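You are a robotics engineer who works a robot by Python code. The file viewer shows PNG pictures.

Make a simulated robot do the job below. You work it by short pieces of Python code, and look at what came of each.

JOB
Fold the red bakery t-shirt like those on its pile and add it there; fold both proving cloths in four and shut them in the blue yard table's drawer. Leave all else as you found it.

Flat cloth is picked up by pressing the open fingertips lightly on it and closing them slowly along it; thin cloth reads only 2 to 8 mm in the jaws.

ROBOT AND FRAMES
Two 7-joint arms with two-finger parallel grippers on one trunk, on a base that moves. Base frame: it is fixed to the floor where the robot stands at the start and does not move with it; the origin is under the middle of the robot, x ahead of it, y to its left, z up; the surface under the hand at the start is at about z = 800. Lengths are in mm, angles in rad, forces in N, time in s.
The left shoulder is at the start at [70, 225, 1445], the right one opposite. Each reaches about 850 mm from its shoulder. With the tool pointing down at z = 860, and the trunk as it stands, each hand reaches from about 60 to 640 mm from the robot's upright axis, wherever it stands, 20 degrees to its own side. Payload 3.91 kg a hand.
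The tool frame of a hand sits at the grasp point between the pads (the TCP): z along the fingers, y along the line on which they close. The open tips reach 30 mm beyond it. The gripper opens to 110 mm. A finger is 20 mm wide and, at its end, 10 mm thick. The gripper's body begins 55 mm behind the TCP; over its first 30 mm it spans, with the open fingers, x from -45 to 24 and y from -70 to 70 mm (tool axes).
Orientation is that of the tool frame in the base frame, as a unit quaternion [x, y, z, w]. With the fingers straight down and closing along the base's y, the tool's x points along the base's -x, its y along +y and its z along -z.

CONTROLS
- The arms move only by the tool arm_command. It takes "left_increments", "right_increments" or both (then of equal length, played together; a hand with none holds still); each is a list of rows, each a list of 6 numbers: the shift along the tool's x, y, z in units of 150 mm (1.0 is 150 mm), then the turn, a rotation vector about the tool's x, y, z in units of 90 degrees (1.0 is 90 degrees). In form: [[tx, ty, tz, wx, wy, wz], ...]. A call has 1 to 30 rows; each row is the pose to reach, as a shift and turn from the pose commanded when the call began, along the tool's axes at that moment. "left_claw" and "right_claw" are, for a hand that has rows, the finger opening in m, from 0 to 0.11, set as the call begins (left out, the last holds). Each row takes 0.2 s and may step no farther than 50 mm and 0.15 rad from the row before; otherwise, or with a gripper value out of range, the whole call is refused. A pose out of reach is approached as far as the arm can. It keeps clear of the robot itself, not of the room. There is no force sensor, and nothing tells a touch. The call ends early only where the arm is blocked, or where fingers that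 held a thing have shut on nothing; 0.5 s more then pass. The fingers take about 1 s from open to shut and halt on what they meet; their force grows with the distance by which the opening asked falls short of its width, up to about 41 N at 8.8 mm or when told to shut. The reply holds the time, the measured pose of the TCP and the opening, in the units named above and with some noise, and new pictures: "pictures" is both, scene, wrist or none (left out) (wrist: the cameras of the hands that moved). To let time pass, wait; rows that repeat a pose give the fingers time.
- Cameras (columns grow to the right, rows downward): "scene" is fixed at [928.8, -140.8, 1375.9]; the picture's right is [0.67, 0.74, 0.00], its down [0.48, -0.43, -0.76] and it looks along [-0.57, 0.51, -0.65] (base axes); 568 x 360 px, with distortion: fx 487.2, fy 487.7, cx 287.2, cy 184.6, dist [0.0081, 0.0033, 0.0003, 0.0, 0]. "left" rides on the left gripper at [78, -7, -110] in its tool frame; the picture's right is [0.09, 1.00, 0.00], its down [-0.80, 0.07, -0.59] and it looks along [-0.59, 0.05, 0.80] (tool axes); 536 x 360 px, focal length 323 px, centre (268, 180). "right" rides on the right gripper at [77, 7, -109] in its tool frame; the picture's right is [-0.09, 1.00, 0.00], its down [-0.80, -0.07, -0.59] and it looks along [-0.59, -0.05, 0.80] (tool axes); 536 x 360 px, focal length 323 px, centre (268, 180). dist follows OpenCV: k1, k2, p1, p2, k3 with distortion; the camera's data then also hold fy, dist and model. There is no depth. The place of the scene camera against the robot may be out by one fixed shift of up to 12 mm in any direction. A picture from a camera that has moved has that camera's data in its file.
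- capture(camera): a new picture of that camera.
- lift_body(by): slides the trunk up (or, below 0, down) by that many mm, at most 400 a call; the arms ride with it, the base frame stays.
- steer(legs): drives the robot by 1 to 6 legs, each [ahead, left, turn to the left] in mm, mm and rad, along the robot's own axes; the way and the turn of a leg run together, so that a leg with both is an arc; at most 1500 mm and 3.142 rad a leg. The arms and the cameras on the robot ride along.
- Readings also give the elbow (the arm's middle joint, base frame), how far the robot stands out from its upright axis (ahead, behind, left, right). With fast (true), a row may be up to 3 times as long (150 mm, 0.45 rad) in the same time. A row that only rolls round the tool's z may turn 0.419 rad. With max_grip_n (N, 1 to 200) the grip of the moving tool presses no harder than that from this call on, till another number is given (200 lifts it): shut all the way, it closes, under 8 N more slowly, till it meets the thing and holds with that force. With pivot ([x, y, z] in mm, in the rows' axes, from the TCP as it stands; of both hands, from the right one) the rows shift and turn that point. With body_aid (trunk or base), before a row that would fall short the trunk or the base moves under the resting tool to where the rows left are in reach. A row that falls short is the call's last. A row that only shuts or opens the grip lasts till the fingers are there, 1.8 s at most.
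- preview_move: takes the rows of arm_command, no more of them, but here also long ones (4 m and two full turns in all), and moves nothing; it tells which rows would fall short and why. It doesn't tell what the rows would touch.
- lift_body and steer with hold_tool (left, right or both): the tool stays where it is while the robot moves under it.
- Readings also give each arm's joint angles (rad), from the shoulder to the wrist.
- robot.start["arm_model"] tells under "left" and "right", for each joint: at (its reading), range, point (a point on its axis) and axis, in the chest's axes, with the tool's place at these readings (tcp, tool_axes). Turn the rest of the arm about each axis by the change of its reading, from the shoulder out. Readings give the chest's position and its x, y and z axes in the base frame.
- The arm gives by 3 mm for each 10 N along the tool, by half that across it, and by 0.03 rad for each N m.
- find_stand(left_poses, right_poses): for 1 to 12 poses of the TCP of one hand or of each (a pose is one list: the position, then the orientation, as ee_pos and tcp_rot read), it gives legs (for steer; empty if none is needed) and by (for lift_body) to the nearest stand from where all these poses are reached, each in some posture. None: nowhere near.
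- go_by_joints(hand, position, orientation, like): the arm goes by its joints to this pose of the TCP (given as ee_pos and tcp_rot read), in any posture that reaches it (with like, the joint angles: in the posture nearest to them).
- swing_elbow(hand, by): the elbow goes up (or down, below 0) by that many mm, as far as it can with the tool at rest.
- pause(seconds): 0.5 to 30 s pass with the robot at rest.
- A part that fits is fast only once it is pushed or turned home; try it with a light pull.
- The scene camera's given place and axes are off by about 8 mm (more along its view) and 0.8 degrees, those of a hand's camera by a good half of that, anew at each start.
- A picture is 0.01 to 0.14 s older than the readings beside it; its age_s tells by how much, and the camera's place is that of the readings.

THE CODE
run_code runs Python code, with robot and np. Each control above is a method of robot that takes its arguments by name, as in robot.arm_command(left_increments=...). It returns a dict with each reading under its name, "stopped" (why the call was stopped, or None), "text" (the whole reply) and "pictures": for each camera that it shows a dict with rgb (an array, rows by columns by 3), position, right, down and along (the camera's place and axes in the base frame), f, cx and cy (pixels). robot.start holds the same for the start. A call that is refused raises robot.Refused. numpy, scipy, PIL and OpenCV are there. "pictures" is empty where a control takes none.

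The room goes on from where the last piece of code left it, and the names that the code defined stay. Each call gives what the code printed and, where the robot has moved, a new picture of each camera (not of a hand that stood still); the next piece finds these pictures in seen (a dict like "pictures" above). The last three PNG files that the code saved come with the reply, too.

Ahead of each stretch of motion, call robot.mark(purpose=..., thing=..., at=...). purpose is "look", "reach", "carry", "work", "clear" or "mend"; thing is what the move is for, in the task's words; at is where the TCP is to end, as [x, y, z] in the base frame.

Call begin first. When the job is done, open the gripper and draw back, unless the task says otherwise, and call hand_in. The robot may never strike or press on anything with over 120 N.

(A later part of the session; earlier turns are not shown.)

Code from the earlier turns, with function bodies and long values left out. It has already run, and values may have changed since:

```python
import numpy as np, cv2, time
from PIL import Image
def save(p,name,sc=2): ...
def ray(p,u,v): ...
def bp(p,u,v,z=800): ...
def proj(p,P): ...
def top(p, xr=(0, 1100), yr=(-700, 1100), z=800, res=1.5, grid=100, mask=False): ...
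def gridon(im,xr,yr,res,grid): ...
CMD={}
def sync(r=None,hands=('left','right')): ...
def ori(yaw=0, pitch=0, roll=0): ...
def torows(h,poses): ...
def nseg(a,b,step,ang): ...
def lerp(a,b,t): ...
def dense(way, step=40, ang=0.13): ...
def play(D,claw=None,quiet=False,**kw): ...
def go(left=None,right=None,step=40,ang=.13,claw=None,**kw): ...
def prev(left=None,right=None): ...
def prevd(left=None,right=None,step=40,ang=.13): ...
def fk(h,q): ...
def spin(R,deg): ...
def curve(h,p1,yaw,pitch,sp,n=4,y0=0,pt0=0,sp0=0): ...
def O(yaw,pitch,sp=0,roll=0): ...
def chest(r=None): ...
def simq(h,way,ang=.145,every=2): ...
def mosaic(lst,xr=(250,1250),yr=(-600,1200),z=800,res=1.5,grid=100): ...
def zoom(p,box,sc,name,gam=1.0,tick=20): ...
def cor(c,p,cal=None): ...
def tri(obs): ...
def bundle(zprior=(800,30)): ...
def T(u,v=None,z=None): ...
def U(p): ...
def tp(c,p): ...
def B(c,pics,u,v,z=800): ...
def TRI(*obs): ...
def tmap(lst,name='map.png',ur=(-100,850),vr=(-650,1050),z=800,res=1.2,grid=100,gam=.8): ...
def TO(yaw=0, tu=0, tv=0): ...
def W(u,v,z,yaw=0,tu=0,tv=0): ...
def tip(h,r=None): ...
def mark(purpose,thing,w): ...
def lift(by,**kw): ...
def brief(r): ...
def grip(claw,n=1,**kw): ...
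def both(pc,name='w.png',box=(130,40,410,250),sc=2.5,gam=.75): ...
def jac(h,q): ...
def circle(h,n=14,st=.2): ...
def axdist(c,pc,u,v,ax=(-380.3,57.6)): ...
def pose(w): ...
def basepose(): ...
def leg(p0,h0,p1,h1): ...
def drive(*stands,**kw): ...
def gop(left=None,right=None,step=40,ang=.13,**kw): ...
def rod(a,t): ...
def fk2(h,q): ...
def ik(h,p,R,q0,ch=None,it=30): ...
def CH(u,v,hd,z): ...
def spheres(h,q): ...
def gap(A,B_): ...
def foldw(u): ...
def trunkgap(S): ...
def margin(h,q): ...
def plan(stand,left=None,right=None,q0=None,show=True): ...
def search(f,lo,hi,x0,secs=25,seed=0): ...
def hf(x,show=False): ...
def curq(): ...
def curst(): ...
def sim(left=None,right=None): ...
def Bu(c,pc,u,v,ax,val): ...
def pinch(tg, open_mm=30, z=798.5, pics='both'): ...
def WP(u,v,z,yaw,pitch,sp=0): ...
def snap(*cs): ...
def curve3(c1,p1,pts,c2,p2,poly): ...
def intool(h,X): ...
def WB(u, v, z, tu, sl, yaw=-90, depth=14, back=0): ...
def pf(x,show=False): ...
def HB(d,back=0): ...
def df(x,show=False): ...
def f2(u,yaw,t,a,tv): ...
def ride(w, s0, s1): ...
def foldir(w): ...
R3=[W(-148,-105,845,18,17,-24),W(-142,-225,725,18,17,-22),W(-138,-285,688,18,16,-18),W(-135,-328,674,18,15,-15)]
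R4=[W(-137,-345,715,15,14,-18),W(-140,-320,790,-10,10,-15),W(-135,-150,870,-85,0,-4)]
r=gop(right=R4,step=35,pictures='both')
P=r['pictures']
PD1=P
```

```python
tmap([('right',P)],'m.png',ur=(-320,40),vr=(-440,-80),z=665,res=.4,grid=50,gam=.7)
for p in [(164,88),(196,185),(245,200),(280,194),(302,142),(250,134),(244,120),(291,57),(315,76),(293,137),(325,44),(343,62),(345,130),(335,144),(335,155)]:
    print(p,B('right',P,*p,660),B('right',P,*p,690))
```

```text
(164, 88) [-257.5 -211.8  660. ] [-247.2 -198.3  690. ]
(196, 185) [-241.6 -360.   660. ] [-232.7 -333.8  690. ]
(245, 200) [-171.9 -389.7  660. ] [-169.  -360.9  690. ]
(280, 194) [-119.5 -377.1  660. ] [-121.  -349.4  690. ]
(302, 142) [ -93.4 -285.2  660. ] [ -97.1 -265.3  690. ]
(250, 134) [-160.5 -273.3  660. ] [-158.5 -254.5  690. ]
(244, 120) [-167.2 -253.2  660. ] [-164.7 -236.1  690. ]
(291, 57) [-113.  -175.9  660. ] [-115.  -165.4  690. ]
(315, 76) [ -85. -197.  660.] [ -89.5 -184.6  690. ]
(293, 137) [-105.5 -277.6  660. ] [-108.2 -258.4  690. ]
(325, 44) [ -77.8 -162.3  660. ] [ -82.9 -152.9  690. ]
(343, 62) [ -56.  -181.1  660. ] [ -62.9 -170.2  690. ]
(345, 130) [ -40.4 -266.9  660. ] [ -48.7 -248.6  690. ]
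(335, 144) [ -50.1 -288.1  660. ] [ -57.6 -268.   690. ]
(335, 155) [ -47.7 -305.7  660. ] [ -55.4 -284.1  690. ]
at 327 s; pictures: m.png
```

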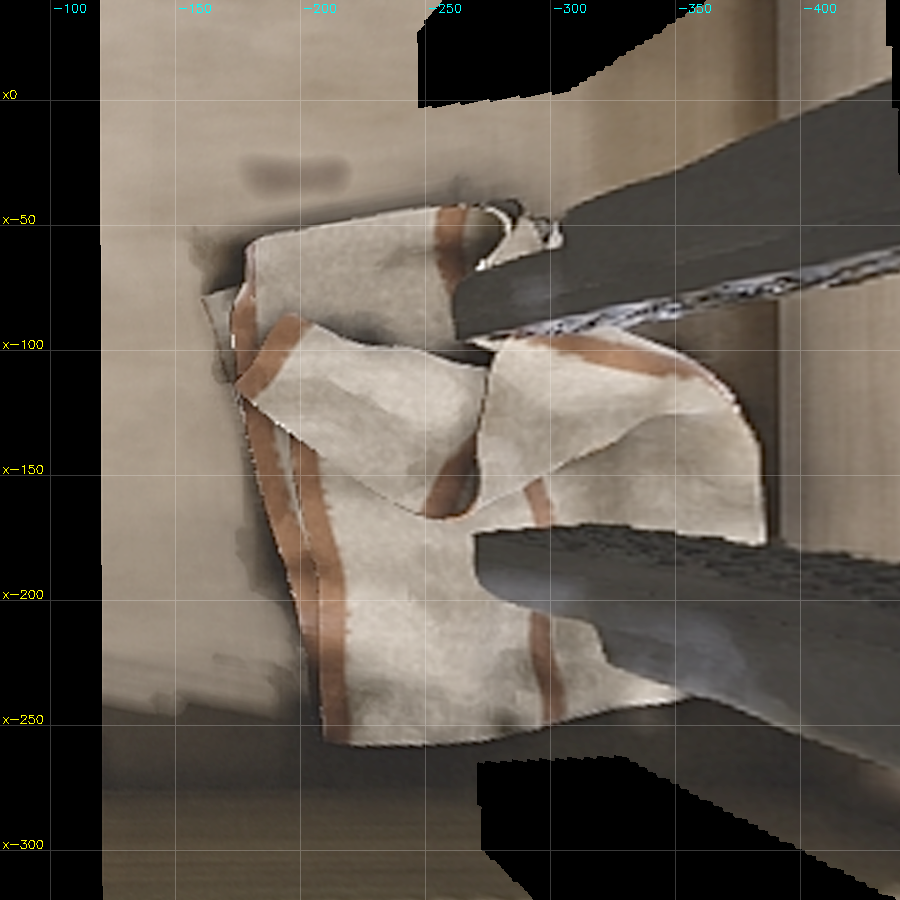

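```python
R5=[W(-135,-215,850,-10,6,-12),W(-125,-265,790,70,12,-15)]
_,wm=sim(right=R5+[W(-100,-295,675,70,12,-15),W(-55,-325,700,40,20,-18),W(-25,-365,680,10,25,-25)])
mark('mend','striped proving cloth',R5[-1])
r=gop(right=R5,step=35,ang=.14,pictures='both');P=r['pictures'];PD2=P
zoom(P['right'],(80,0,480,240),3,'r.png',gam=.7)
```

```text
0 r [-0.   0.1 -0.3  1.8  0.3 -1.7  0.3] e0.00 elb[-340  160 1040] gap 999 trunk 61 joint -7
1 r [ 0.   0.  -0.   1.7 -0.4 -1.5 -0.6] e0.00 elb[-320  150 1040] gap 999 trunk 56 joint 0
2 r [ 0.3  0.3 -0.3  1.3 -0.8 -1.  -1.4] e0.00 elb[-380   60 1070] gap 999 trunk 59 joint 55
3 r [ 0.5  0.2 -0.5  0.6 -0.4 -0.6 -1.7] e0.00 elb[-300   10 1090] gap 999 trunk 66 joint 21
4 r [ 0.6  0.1 -0.3  0.5 -0.4 -0.5 -1.4] e0.00 elb[-270    0 1100] gap 999 trunk 58 joint 5
5 r [ 0.7 -0.1  0.7  0.1 -0.  -0.3 -2. ] e0.09 elb[-230  -20 1130] gap 999 trunk 48 joint -49
20 rows: every row is in reach
t 331.8 stopped None
  left tip [328.7  26.8 999.2] cmd [328.1  26.2 999.3] w 44.8 dR 0.000 q [ 1.54  1.28 -1.76  2.2  -1.39 -0.53  1.6 ] elb [ 406.  315. 1331.]
  right tip [-124.  -265.2  790.1] cmd [-125. -265.  790.] w 29.7 dR 0.002 q [ 0.26  0.38 -0.37  1.34 -0.78 -0.94 -1.33] elb [-388.   50. 1071.]
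  base [-126.  312.] hd -70.7 chest z 1337.8
at 332 s; pictures: scene, right, r.png
```

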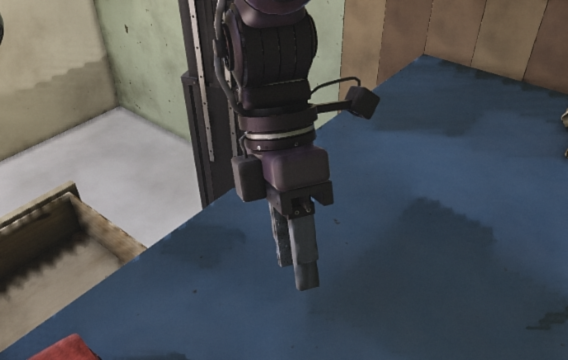

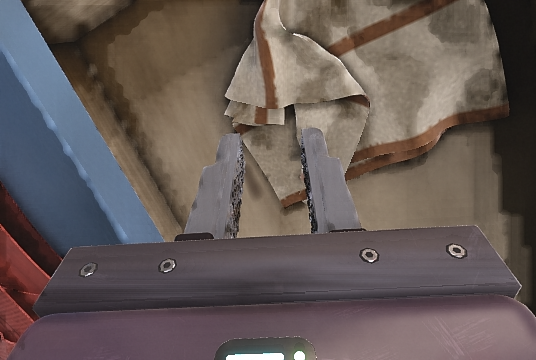

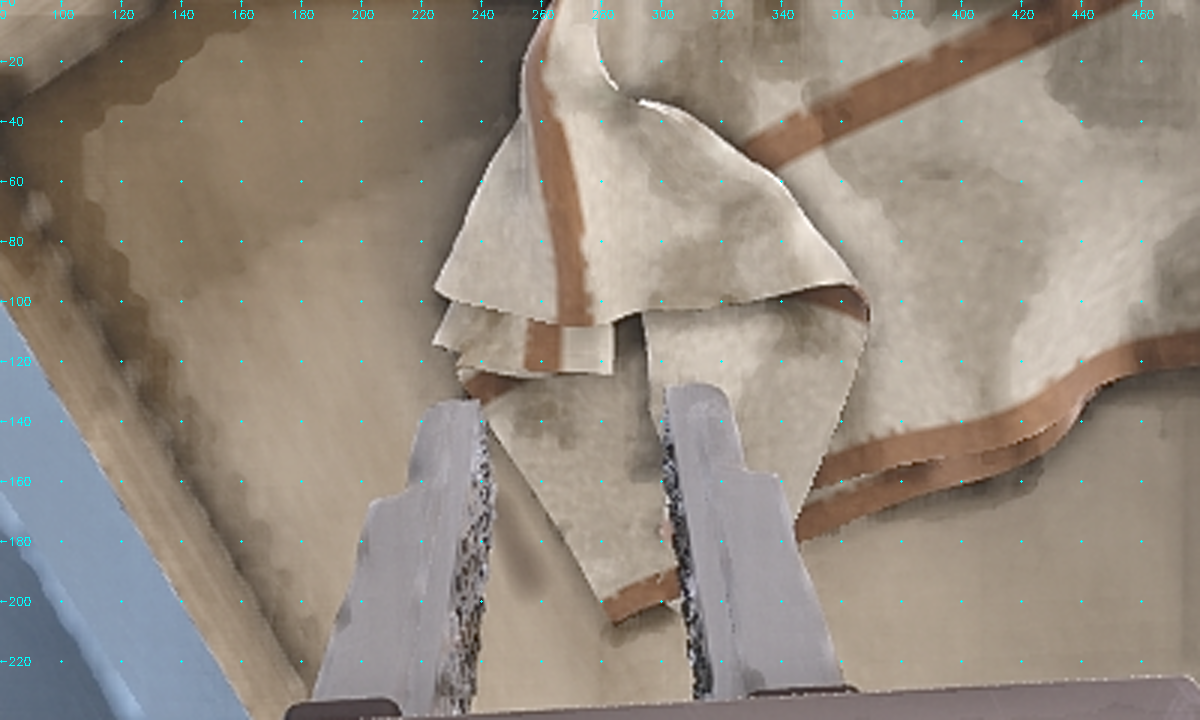

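```python
for a,b in [((303,143),(277,108)),((250,134),(360,95)),((244,121),(369,106)),((343,62),(283,205)),((345,126),(236,132)),((335,155),(225,113)),((333,150),(233,118)),((340,143),(233,126)),((276,174),(291,33)),((164,88),(508,113))]:
    print(a,b,TRI(('right',PD1,*a),('right',PD2,*b)))
for b in [(225,97),(225,113),(283,123),(260,123),(272,108),(254,40),(258,20)]:
    print(b,[B('right',PD2,*b,z) for z in (660,675,690)])
P2=snap('right')
zoom(P2['right'],(200,0,400,160),6,'r.png',gam=.9,tick=10)
zoom(PD1['right'],(230,90,370,210),8,'r1.png',gam=.7,tick=10)
```

```text
(303, 143) (277, 108) (array([ -96. , -268.6,  686.7]), np.float64(0.8))
(250, 134) (360, 95) (array([-160.5, -256.6,  685.9]), np.float64(2.5))
(244, 121) (369, 106) (array([-165.6, -244.2,  678.1]), np.float64(0.2))
(343, 62) (283, 205) (array([ -60.3, -175.1,  675.9]), np.float64(0.6))
(345, 126) (236, 132) (array([ -42.4, -257.4,  667.2]), np.float64(0.9))
(335, 155) (225, 113) (array([ -56. , -280.5,  695.9]), np.float64(1.1))
(333, 150) (233, 118) (array([ -59.4, -274.2,  694. ]), np.float64(0.4))
(340, 143) (233, 126) (array([ -52. , -267.2,  688.4]), np.float64(0.7))
(276, 174) (291, 33) (array([-127.8, -316.9,  686.6]), np.float64(1.1))
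(164, 88) (508, 113) (array([-253.8, -206.7,  671.4]), np.float64(0.4))
(225, 97) [array([ -42.2, -291.2,  660. ]), array([ -50.1, -291.9,  675. ]), array([ -58.1, -292.5,  690. ])]
(225, 113) [array([ -35. , -277.3,  660. ]), array([ -43.4, -278.8,  675. ]), array([ -51.7, -280.2,  690. ])]
(283, 123) [array([ -86.9, -249.9,  660. ]), array([ -92.5, -252.7,  675. ]), array([ -98. , -255.6,  690. ])]
(260, 123) [array([ -65.3, -256.9,  660. ]), array([ -72. , -259.4,  675. ]), array([ -78.7, -261.9,  690. ])]
(272, 108) [array([ -82.3, -266.3,  660. ]), array([ -88.1, -268.3,  675. ]), array([ -93.9, -270.3,  690. ])]
(254, 40) [array([ -90.1, -325.4,  660. ]), array([ -95.5, -324.2,  675. ]), array([-100.9, -323.1,  690. ])]
(258, 20) [array([ -99.7, -337.9,  660. ]), array([-104.6, -336.1,  675. ]), array([-109.5, -334.3,  690. ])]
at 332 s; pictures: r.png, r1.png
```

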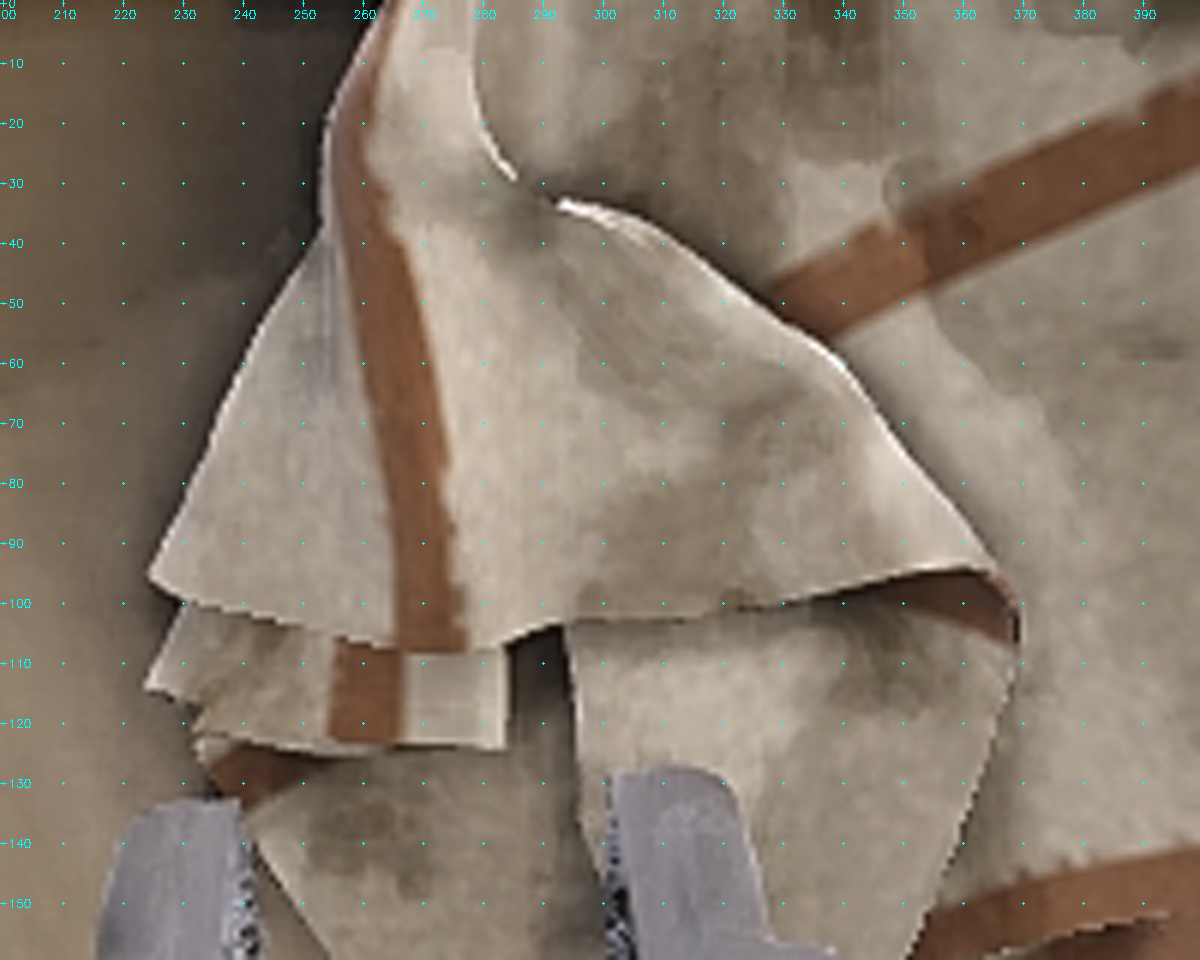

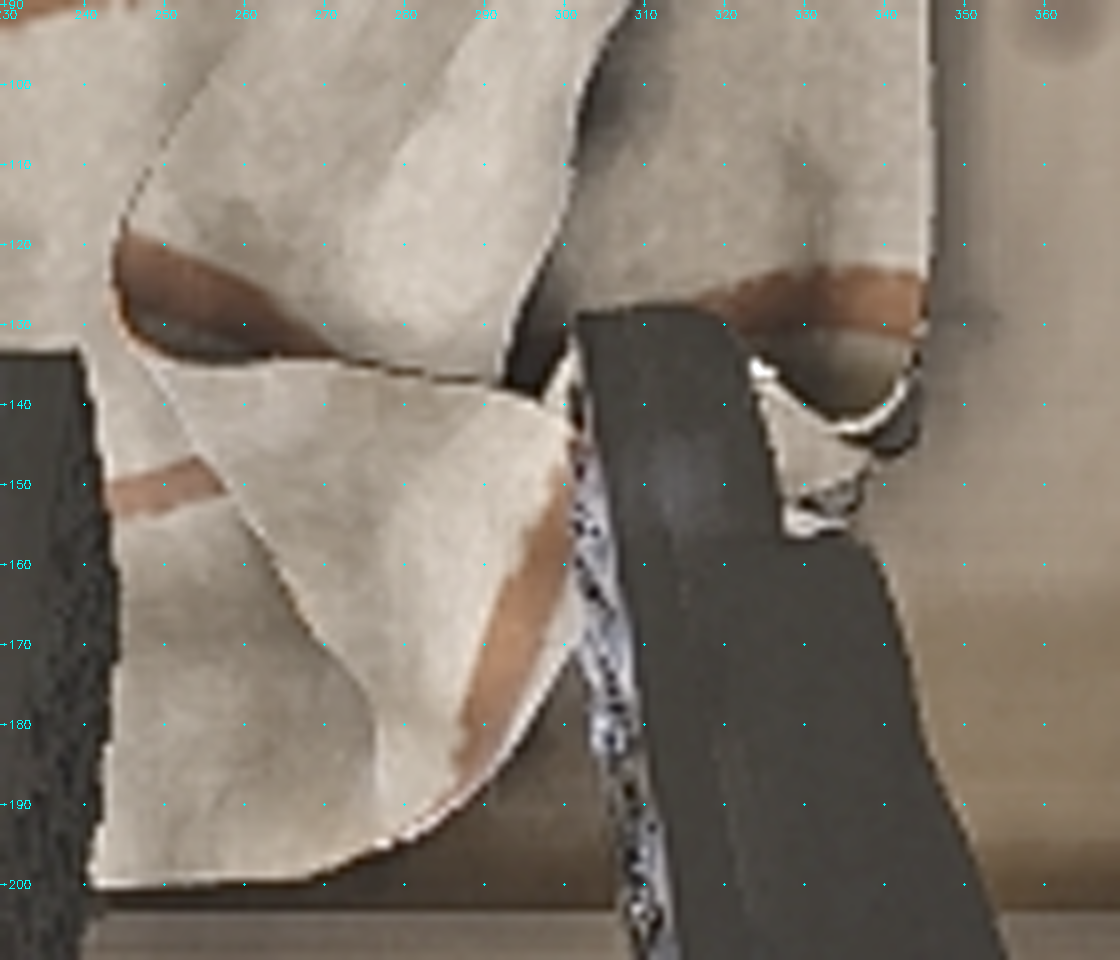

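```python
G=W(-76,-280,683,31,21,-34)
R6=[W(-100,-245,715,31,21,-34),W(-92,-254,683,31,21,-34),G]
R7=[W(-55,-318,712,22,24,-26),W(-28,-352,685,8,27,-20)]
_,wm=plan((-126,312,-70.7,1287),None,[W(-125,-265,740,70,12,-15)]+R6+R7,curq())
if wm>5:
    mark('mend','striped proving cloth',G)
    lift(-50)
    r=gop(right=R6,step=[25,12,10],claw={'right':.04},pictures='both');P=r['pictures']
    zoom(P['right'],(130,0,430,240),4,'r.png',gam=.8)
```

```text
0 r [ 0.3  0.4 -0.4  1.3 -0.8 -0.9 -1.3] e0.00 elb[-380   50 1020] gap 999 trunk 85 joint 116
1 r [-0.   0.3 -0.4  1.4 -0.1 -0.6 -1.2] e0.00 elb[-390  140 1000] gap 999 trunk 79 joint 106
2 r [ 0.   0.3 -0.4  1.3 -0.1 -0.5 -1.2] e0.00 elb[-370  120 1000] gap 999 trunk 75 joint 99
3 r [ 0.1  0.2 -0.4  1.2 -0.1 -0.5 -1.2] e0.00 elb[-350  100 1000] gap 999 trunk 71 joint 92
4 r [ 0.3  0.1 -0.3  1.  -0.4 -0.6 -1. ] e0.00 elb[-320   60 1010] gap 999 trunk 65 joint 81
5 r [ 0.6  0.  -0.1  0.5 -0.4 -0.5 -1. ] e0.00 elb[-260  -10 1060] gap 999 trunk 56 joint 0
at 332 s; pictures: none, as the robot has not moved
```

```python
mark('mend','striped proving cloth',G)
lift(-65)
R6[0]=W(-101,-243,705,31,21,-34)
r=gop(right=R6,step=[25,12,10],claw={'right':.04},pictures='both');P=r['pictures']
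zoom(P['right'],(130,0,430,240),4,'r.png',gam=.8)
```

```text
13 rows: every row is in reach
t 336.2 stopped None
  left tip [329.1  27.  934.2] cmd [328.9  26.5 935. ] w 44.8 dR 0.000 q [ 1.54  1.28 -1.76  2.2  -1.39 -0.53  1.6 ] elb [ 405.  314. 1265.]
  right tip [ -75.2 -279.9  683.9] cmd [ -76. -280.  683.] w 39.4 dR 0.004 q [ 0.1   0.23 -0.43  1.25 -0.08 -0.57 -1.2 ] elb [-361.  105.  982.]
  base [-126.  312.] hd -70.7 chest z 1272.4
at 336 s; pictures: scene, right, left, r.png
```

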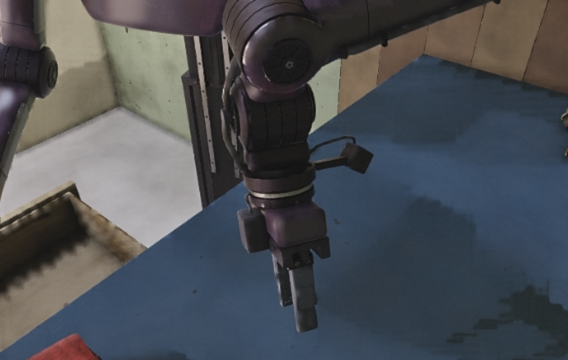

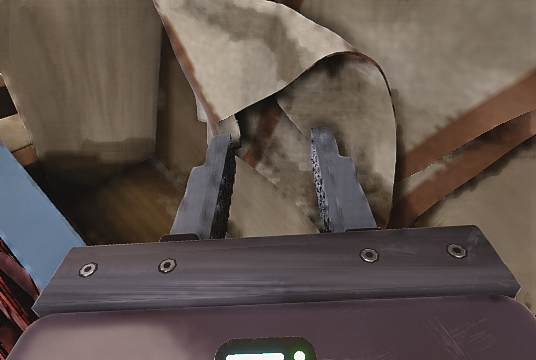

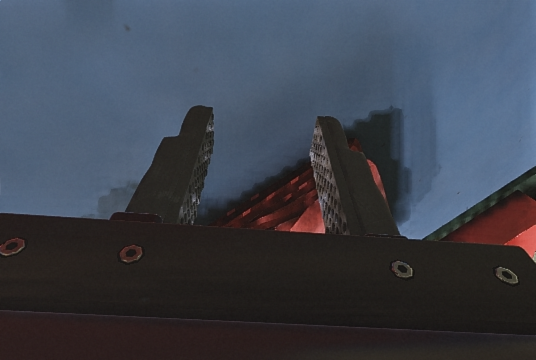

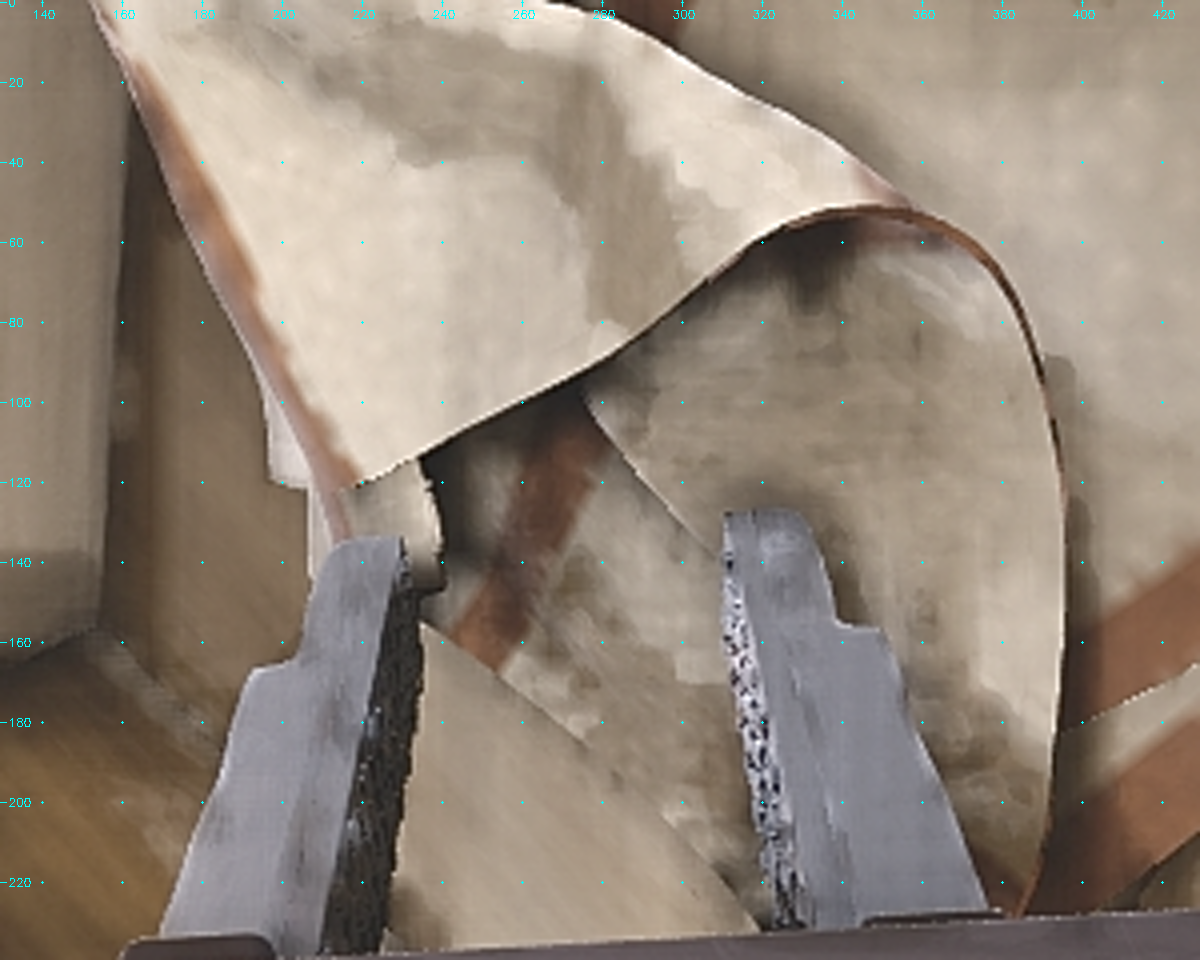

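```python
for b in [(215,121),(239,145),(237,125),(196,120),(350,51),(248,162),(276,98),(385,227)]:
    print(b,[B('right',P,*b,z) for z in (667,678,690,700)])
def totool(h,X):
    p,R_=CMD[h];return np.round(R_.inv().apply(T(*X)-p),1)
for b,z in [((215,121),688),((239,145),682),((215,121),700),((239,145),695)]: print(b,z,totool('right',B('right',P,*b,z)))
```

```text
(215, 121) [array([ -34.4, -331.2,  667. ]), array([ -49. , -323.1,  678. ]), array([ -64.9, -314.4,  690. ]), array([ -78.2, -307.1,  700. ])]
(239, 145) [array([ -34.1, -307. ,  667. ]), array([ -48.8, -301.1,  678. ]), array([ -64.7, -294.7,  690. ]), array([ -78. , -289.3,  700. ])]
(237, 125) [array([ -47.8, -313.8,  667. ]), array([ -61.2, -307.3,  678. ]), array([ -75.9, -300.2,  690. ]), array([ -88.1, -294.3,  700. ])]
(196, 120) [array([ -19. , -347.6,  667. ]), array([ -34.9, -338.1,  678. ]), array([ -52.3, -327.8,  690. ]), array([ -66.8, -319.2,  700. ])]
(350, 51) [array([-133.3, -275.8,  667. ]), array([-139.2, -272.6,  678. ]), array([-145.7, -269.2,  690. ]), array([-151.1, -266.3,  700. ])]
(248, 162) [array([ -27.6, -295.7,  667. ]), array([ -42.8, -290.8,  678. ]), array([ -59.4, -285.4,  690. ]), array([ -73.2, -280.9,  700. ])]
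(276, 98) [array([ -87.2, -297. ,  667. ]), array([ -97.1, -292. ,  678. ]), array([-108. , -286.5,  690. ]), array([-117.1, -281.9,  700. ])]
(385, 227) [array([ -72.8, -208.8,  667. ]), array([ -84.1, -211.5,  678. ]), array([ -96.3, -214.5,  690. ]), array([-106.5, -216.9,  700. ])]
(215, 121) 688 [  6.7 -32.2  50.4]
(239, 145) 682 [ -8.9 -20.5  48.5]
(215, 121) 700 [ 15.8 -27.9  31. ]
(239, 145) 695 [  2.2 -17.4  28.9]
at 336 s; pictures: none, as the robot has not moved
```

```python
def tsh(w,x=0,y=0,z=0):return (w[0]+w[1].apply([x,y,z]),w[1])
G2=tsh(G,7,-22,20)
mark('mend','striped proving cloth',G2)
r=gop(right=[tsh(G,2,-8,-7),tsh(G,7,-24,-4),G2],step=12,pictures='wrist');P=r['pictures']
zoom(P['right'],(130,0,430,240),4,'r.png',gam=.8)
```

```text
6 rows: every row is in reach
t 337.7 stopped None
  left tip [329.   27.6 934.6] cmd [328.9  26.5 935. ] w 44.8 dR 0.002 q [ 1.54  1.28 -1.76  2.2  -1.39 -0.53  1.6 ] elb [ 405.  314. 1266.]
  right tip [ -66.2 -308.8  684. ] cmd [ -66.6 -309.   681.7] w 39.4 dR 0.003 q [ 0.2   0.2  -0.43  1.13 -0.1  -0.55 -1.2 ] elb [-344.   80.  987.]
  base [-126.  312.] hd -70.7 chest z 1272.5
at 338 s; pictures: scene, right, r.png
```

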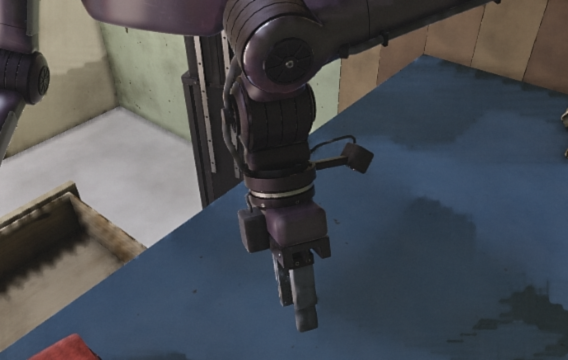

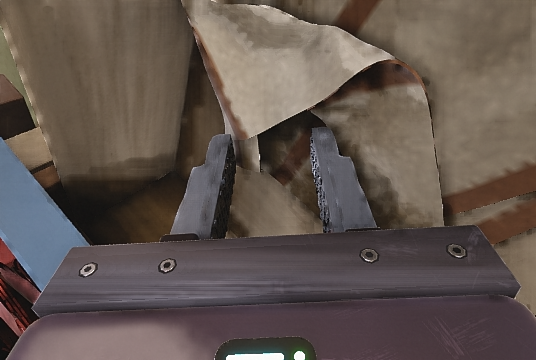

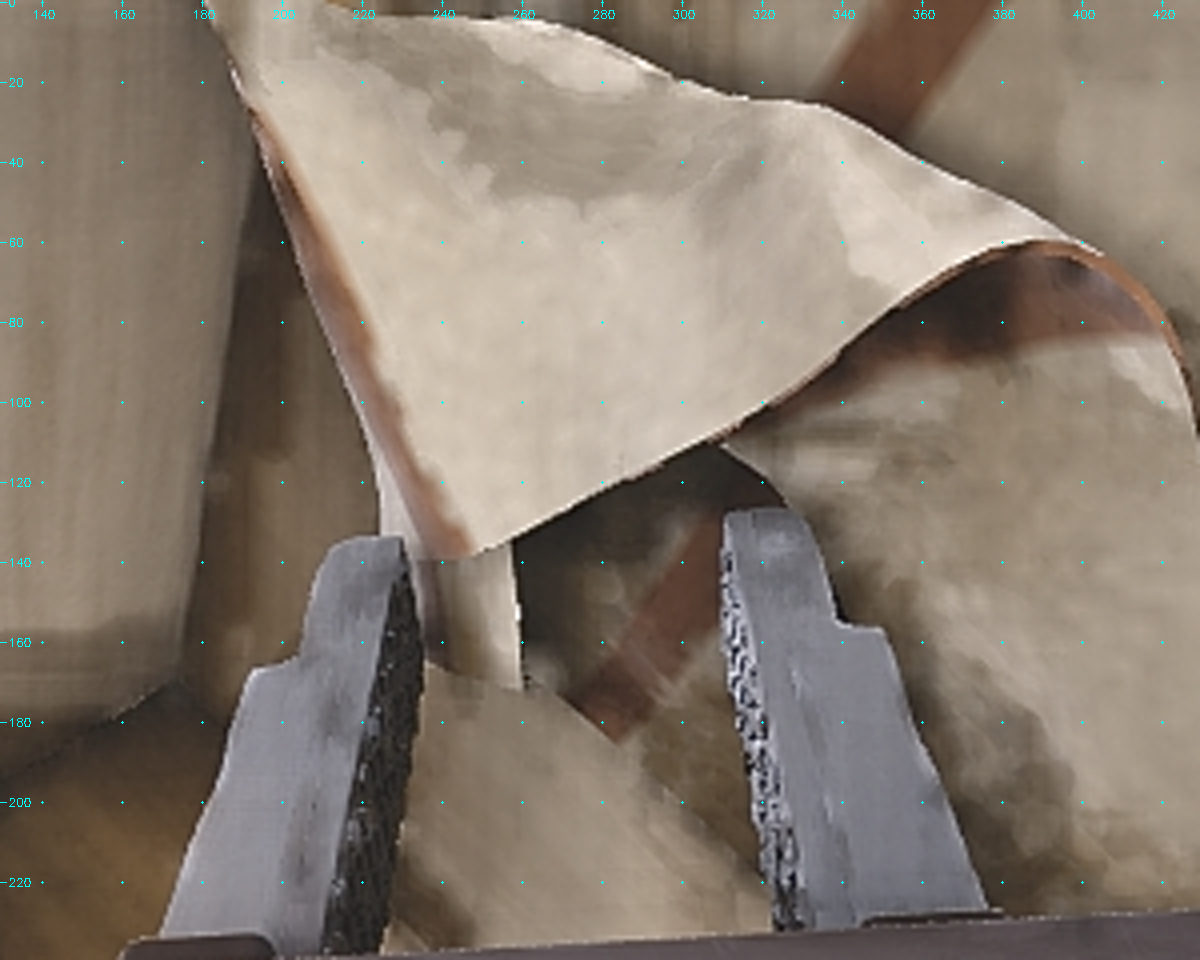

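```python
PD4=P
print(list(seen.keys()))
for b in [(245,139),(260,171),(236,165),(284,185),(278,179),(175,170),(195,38)]:
    print(b,[(B('right',P,*b,z),totool('right',B('right',P,*b,z))) for z in (655,667,690,700,710)])
```

```text
['scene', 'right', 'left']
(245, 139) [(array([ -19., -340.,  655.]), array([-24.5, -21.9,  83.5])), (array([ -34.1, -333.7,  667. ]), array([-14.9, -19.5,  65.8])), (array([ -63. , -321.8,  690. ]), array([  3.5, -15.1,  31.9])), (array([ -75.6, -316.6,  700. ]), array([ 11.5, -13.2,  17.1])), (array([ -88.2, -311.4,  710. ]), array([ 19.5, -11.2,   2.3]))]
(260, 171) [(array([  -4.4, -318.3,  655. ]), array([-48.2, -13.3,  76.6])), (array([ -20.8, -314. ,  667. ]), array([-36.5, -11.8,  59.5])), (array([ -52.2, -305.6,  690. ]), array([-14.2,  -8.7,  26.7])), (array([ -65.8, -302. ,  700. ]), array([-4.5, -7.4, 12.4])), (array([ -79.5, -298.4,  710. ]), array([ 5.3, -6.1, -1.8]))]
(236, 165) [(array([  12.5, -338.4,  655. ]), array([-52.3, -33.2,  93.2])), (array([  -5.4, -332.3,  667. ]), array([-40.2, -29.9,  74.7])), (array([ -39.6, -320.6,  690. ]), array([-17.2, -23.5,  39.1])), (array([ -54.4, -315.5,  700. ]), array([ -7.2, -20.8,  23.7])), (array([ -69.3, -310.4,  710. ]), array([  2.8, -18. ,   8.2]))]
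(284, 185) [(array([ -12.8, -297.5,  655. ]), array([-51.8,   3.7,  62.4])), (array([ -28.4, -295. ,  667. ]), array([-39.8,   3.7,  46.5])), (array([ -58.4, -290.1,  690. ]), array([-16.9,   3.9,  16.1])), (array([ -71.5, -288. ,  700. ]), array([-6.8,  4. ,  2.9])), (array([ -84.5, -285.9,  710. ]), array([  3.1,   4.1, -10.3]))]
(278, 179) [(array([ -12.9, -303.6,  655. ]), array([-48.6,  -0.3,  65.7])), (array([ -28.5, -300.5,  667. ]), array([-36.9,   0.1,  49.5])), (array([ -58.5, -294.6,  690. ]), array([-14.5,   1. ,  18.5])), (array([ -71.5, -292.1,  700. ]), array([-4.7,  1.3,  5.1])), (array([ -84.5, -289.5,  710. ]), array([ 5. ,  1.7, -8.4]))]
(175, 170) [(array([  99.4, -400.8,  655. ]), array([ -94.4, -108.4,  156.7])), (array([  74. , -389.2,  667. ]), array([-78.7, -98.5, 132.6])), (array([  25.2, -367.1,  690. ]), array([-48.6, -79.6,  86.4])), (array([   4. , -357.5,  700. ]), array([-35.5, -71.3,  66.3])), (array([ -17.1, -347.8,  710. ]), array([-22.5, -63.1,  46.2]))]
(195, 38) [(array([ -57.5, -402.1,  655. ]), array([ 40.6, -47.7, 104.4])), (array([ -69.3, -390.4,  667. ]), array([ 44.5, -43.1,  84.9])), (array([ -91.7, -368.1,  690. ]), array([ 52. , -34.3,  47.5])), (array([-101.5, -358.3,  700. ]), array([ 55.2, -30.5,  31.2])), (array([-111.3, -348.6,  710. ]), array([ 58.5, -26.7,  14.9]))]
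at 338 s; pictures: none, as the robot has not moved
```

```python
G3=tsh(G2,5,-17,7)
mark('mend','striped proving cloth',G3)
r=gop(right=[tsh(G2,2,-12,-1),G3],step=12,pictures='wrist');Pa=r['pictures']
r=grip({'right':0},max_grip_n=200,pictures='wrist');P=r['pictures']
Image.fromarray(np.hstack([cv2.resize(p['right']['rgb'][20:240,160:400],None,fx=3,fy=3,interpolation=cv2.INTER_CUBIC) for p in (Pa,P)])).save('r.png')
```

```text
3 rows: every row is in reach
t 338.8 stopped None
  left tip [329.2  26.7 934.2] cmd [328.9  26.5 935. ] w 44.8 dR 0.000 q [ 1.54  1.28 -1.76  2.2  -1.39 -0.53  1.6 ] elb [ 406.  315. 1266.]
  right tip [ -61.6 -326.4  686.8] cmd [ -61.9 -326.6  687.3] w 39.7 dR 0.003 q [ 0.26  0.19 -0.42  1.07 -0.13 -0.54 -1.2 ] elb [-335.   67.  991.]
  base [-126.  312.] hd -70.7 chest z 1272.4
t 340.5 stopped None
  left tip [329.   26.9 934.3] cmd [328.9  26.5 935. ] w 44.8 dR 0.000 q [ 1.54  1.28 -1.76  2.2  -1.39 -0.53  1.6 ] elb [ 406.  315. 1266.]
  right tip [ -62.1 -326.7  686.8] cmd [ -61.9 -326.6  687.3] w 0.5 dR 0.005 q [ 0.26  0.19 -0.42  1.07 -0.13 -0.54 -1.2 ] elb [-334.   66.  991.]
  base [-126.  312.] hd -70.7 chest z 1272.4
at 341 s; pictures: scene, right, r.png
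```

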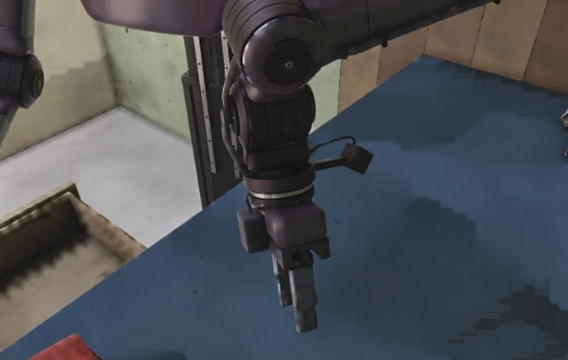

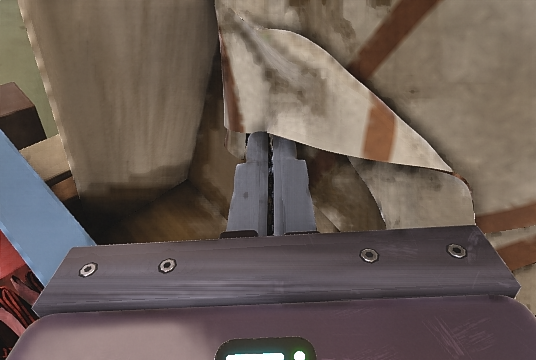

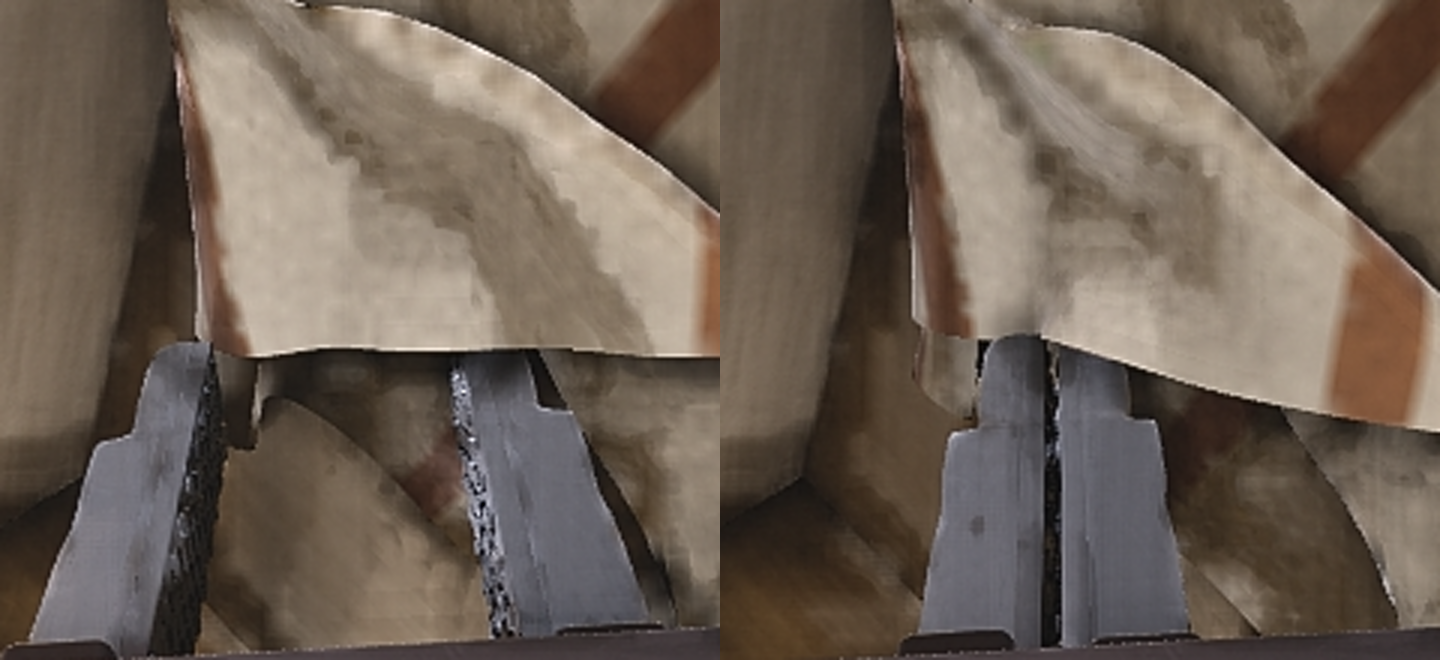

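```python
R8=[tsh(G3,-14,0,-25),W(-85,-290,770,45,18,-25),W(-135,-300,825,80,8,-14)]
sim(right=R8)
mark('mend','striped proving cloth',R8[-1])
r=gop(right=R8,step=30,pictures='wrist');P=r['pictures'];PD5=P
zoom(P['right'],(120,0,520,240),3,'r.png',gam=.75)
```

```text
0 r [ 0.3  0.2 -0.4  1.  -0.1 -0.5 -1.2] e0.00 elb[-330   70  990] gap 999 trunk 68 joint 87
1 r [ 0.2  0.2 -0.4  1.2 -0.1 -0.6 -1.2] e0.00 elb[-340   80  990] gap 999 trunk 70 joint 91
2 r [ 0.2  0.3 -0.3  1.5 -0.5 -0.9 -1.2] e0.00 elb[-370   80  990] gap 999 trunk 76 joint 99
3 r [ 0.4  0.3 -0.1  1.3 -1.3 -1.2 -1.3] e0.00 elb[-340   20 1020] gap 999 trunk 76 joint 97
10 rows: every row is in reach
t 343.6 stopped None
  left tip [328.9  26.8 934.3] cmd [328.9  26.5 935. ] w 44.8 dR 0.000 q [ 1.54  1.28 -1.76  2.2  -1.39 -0.53  1.6 ] elb [ 406.  315. 1266.]
  right tip [-134.9 -299.5  824.4] cmd [-135. -300.  825.] w 0.5 dR 0.005 q [ 0.42  0.22 -0.07  1.36 -1.3  -1.28 -1.3 ] elb [-337.   20. 1013.]
  base [-126.  312.] hd -70.7 chest z 1272.4
at 344 s; pictures: scene, right, r.png
```

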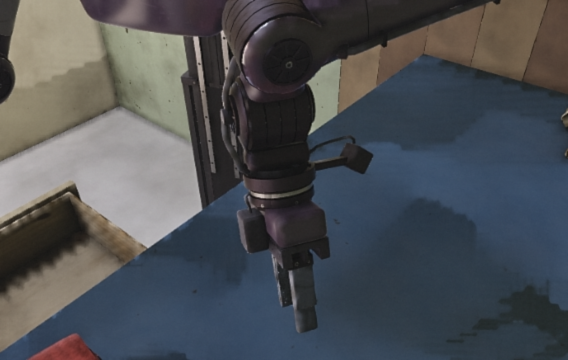

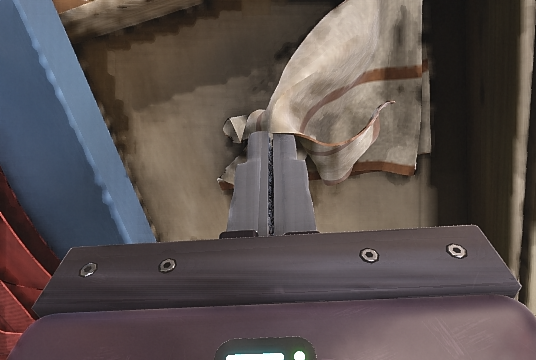

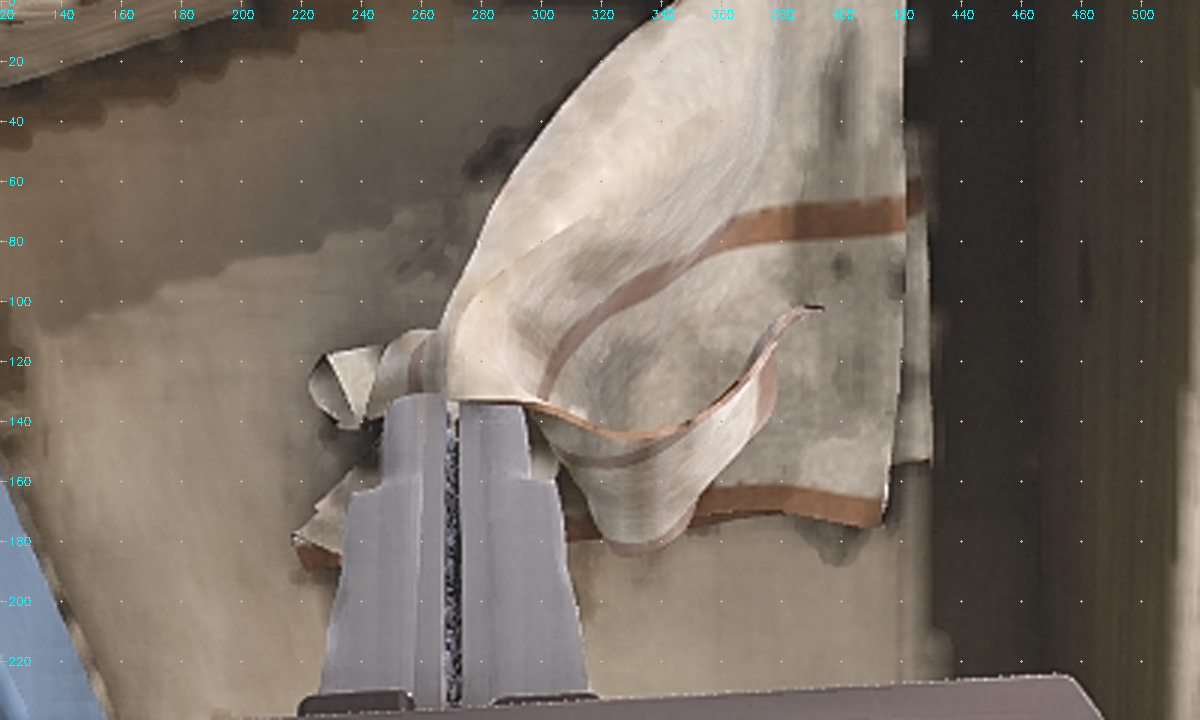

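```python
for b in [(412,175),(420,72),(420,2),(430,152),(425,65),(345,2),(218,180),(222,188),(225,130),(240,142),(355,168)]:
    print(b,[B('right',P,*b,z) for z in (660,675,700)])
tmap([('right',P)],'m.png',ur=(-320,40),vr=(-440,-80),z=665,res=.4,grid=50,gam=.7)
```

```text
(412, 175) [array([-228.1, -196.9,  660. ]), array([-225.7, -203.8,  675. ]), array([-221.8, -215.3,  700. ])]
(420, 72) [array([-240.9, -296.3,  660. ]), array([-238. , -298.6,  675. ]), array([-233.1, -302.4,  700. ])]
(420, 2) [array([-243.9, -352.1,  660. ]), array([-240.8, -351.8,  675. ]), array([-235.7, -351.4,  700. ])]
(430, 152) [array([-245.8, -218.9,  660. ]), array([-242.6, -224.8,  675. ]), array([-237.4, -234.7,  700. ])]
(425, 65) [array([-245.3, -301.3,  660. ]), array([-242.1, -303.4,  675. ]), array([-236.9, -306.9,  700. ])]
(345, 2) [array([-185.1, -367.2,  660. ]), array([-184.8, -366.2,  675. ]), array([-184.2, -364.6,  700. ])]
(218, 180) [array([ -19.6, -221.9,  660. ]), array([ -26.9, -227.7,  675. ]), array([ -39.1, -237.3,  700. ])]
(222, 188) [array([ -21.4, -211.2,  660. ]), array([ -28.6, -217.5,  675. ]), array([ -40.7, -227.9,  700. ])]
(225, 130) [array([ -45.5, -277.9,  660. ]), array([ -51.6, -281. ,  675. ]), array([ -61.8, -286.3,  700. ])]
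(240, 142) [array([ -58.4, -261.9,  660. ]), array([ -63.9, -265.8,  675. ]), array([ -73.1, -272.3,  700. ])]
(355, 168) [array([-173.8, -213.1,  660. ]), array([-173.9, -219.3,  675. ]), array([-174.2, -229.6,  700. ])]
at 344 s; pictures: m.png
```

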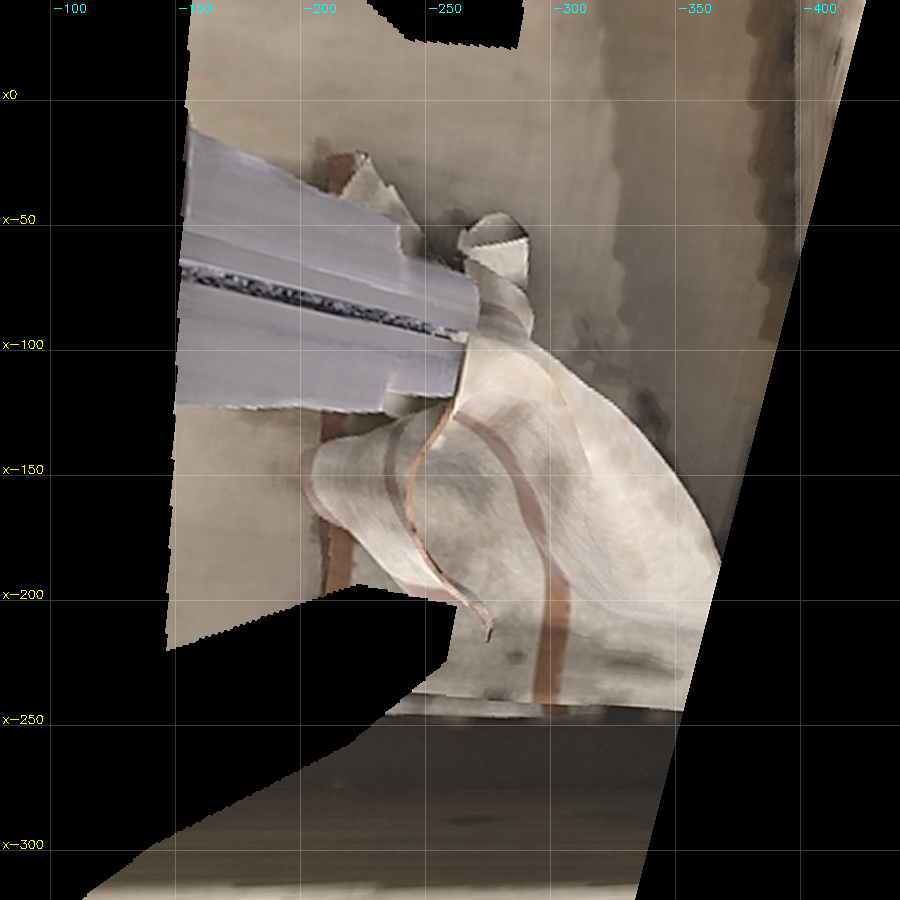

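```python
R9=[W(-90,-330,800,35,18,-14),W(-42,-356,745,5,27,-14),W(-20,-364,690,0,30,-14)]
_,wm=sim(right=R9)
mark('mend','striped proving cloth',R9[-1])
r=gop(right=R9,step=22,pictures='wrist');P=r['pictures'];PD6=P
zoom(P['right'],(120,0,536,240),3,'r.png',gam=.75)
```

```text
0 r [ 0.4  0.2 -0.1  1.3 -1.3 -1.3 -1.3] e0.00 elb[-340   20 1020] gap 999 trunk 75 joint 95
1 r [ 0.4  0.1  0.   1.2 -0.9 -1.2 -1. ] e0.00 elb[-300   30 1010] gap 999 trunk 63 joint 74
2 r [ 0.5 -0.   0.1  0.8 -0.6 -0.9 -0.9] e0.00 elb[-260   10 1030] gap 999 trunk 54 joint 55
3 r [ 0.8 -0.   0.2  0.1 -0.4 -0.6 -1.2] e0.00 elb[-240  -50 1090] gap 999 trunk 55 joint -46
15 rows: every row is in reach
t 347.3 stopped None
  left tip [329.   27.  934.3] cmd [328.9  26.5 935. ] w 44.8 dR 0.000 q [ 1.54  1.29 -1.76  2.2  -1.39 -0.53  1.6 ] elb [ 405.  315. 1266.]
  right tip [ -19.3 -364.8  687.9] cmd [ -20. -364.  690.] w 0.5 dR 0.007 q [ 0.76 -0.01  0.16  0.27 -0.41 -0.62 -1.06] elb [-248.  -38. 1070.]
  base [-126.  312.] hd -70.7 chest z 1272.7
at 347 s; pictures: scene, right, r.png
```

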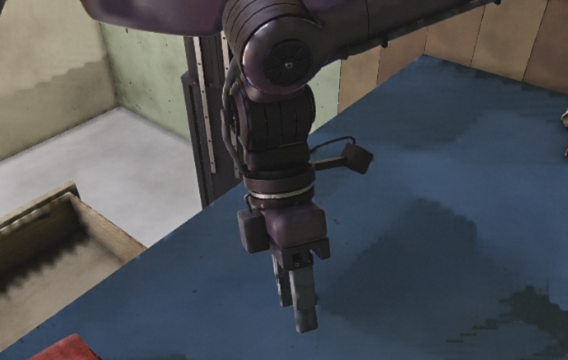

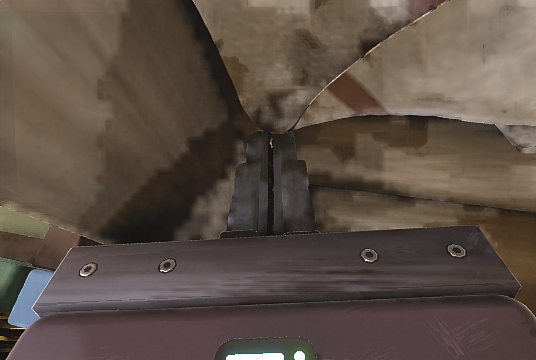

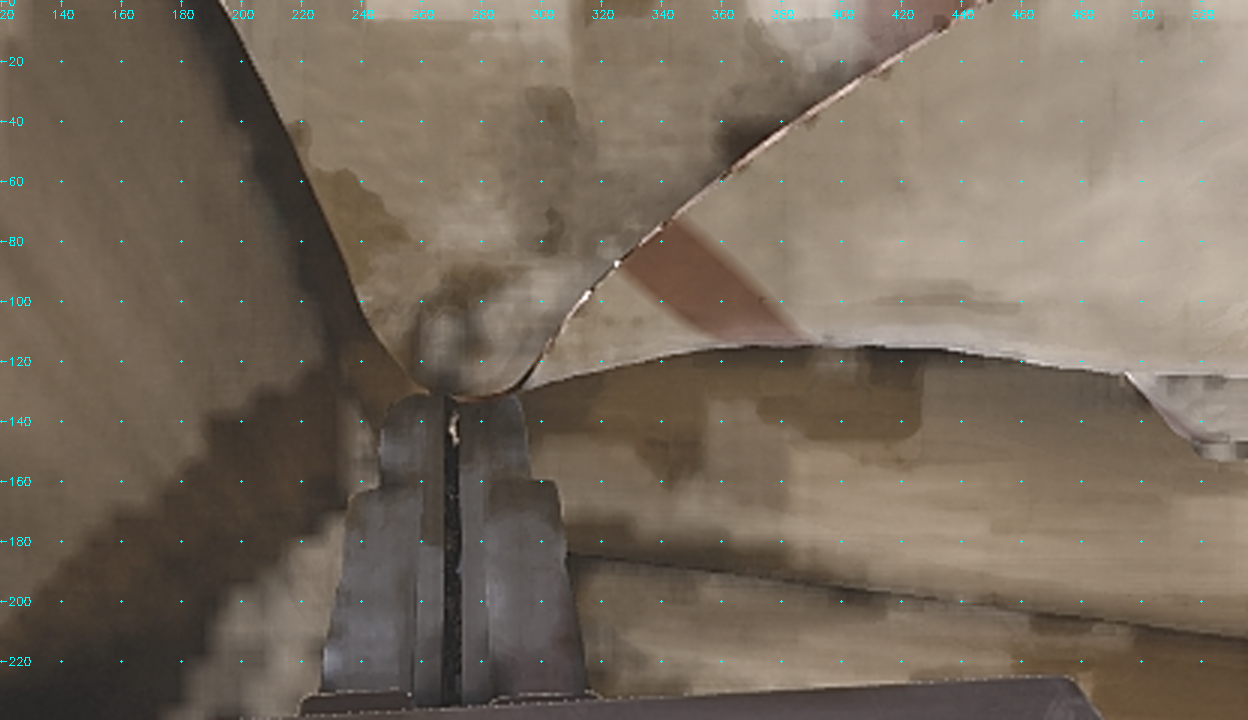

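```python
R8=[W(-35,-352,730,0,30,-14),W(-80,-325,785,35,20,-14),W(-135,-300,825,80,8,-14)]
mark('mend','striped proving cloth',R8[-1])
grip({'right':.02},quiet=True)
r=gop(right=R8,step=30,pictures='wrist');P=r['pictures'];PD7=P
zoom(P['right'],(120,0,520,240),3,'r.png',gam=.75)
tmap([('right',P)],'m.png',ur=(-320,40),vr=(-440,-80),z=665,res=.4,grid=50,gam=.7)
```

```text
15 rows: every row is in reach
t 351.8 stopped None
  left tip [328.8  26.8 934.3] cmd [328.9  26.5 935. ] w 44.8 dR 0.000 q [ 1.54  1.28 -1.76  2.2  -1.39 -0.53  1.6 ] elb [ 406.  315. 1266.]
  right tip [-135.3 -299.3  823.9] cmd [-135. -300.  825.] w 19.7 dR 0.009 q [ 0.46  0.32 -0.2   1.36 -1.33 -1.17 -1.17] elb [-356.    5. 1025.]
  base [-126.  312.] hd -70.7 chest z 1272.7
at 352 s; pictures: scene, right, r.png, m.png
```

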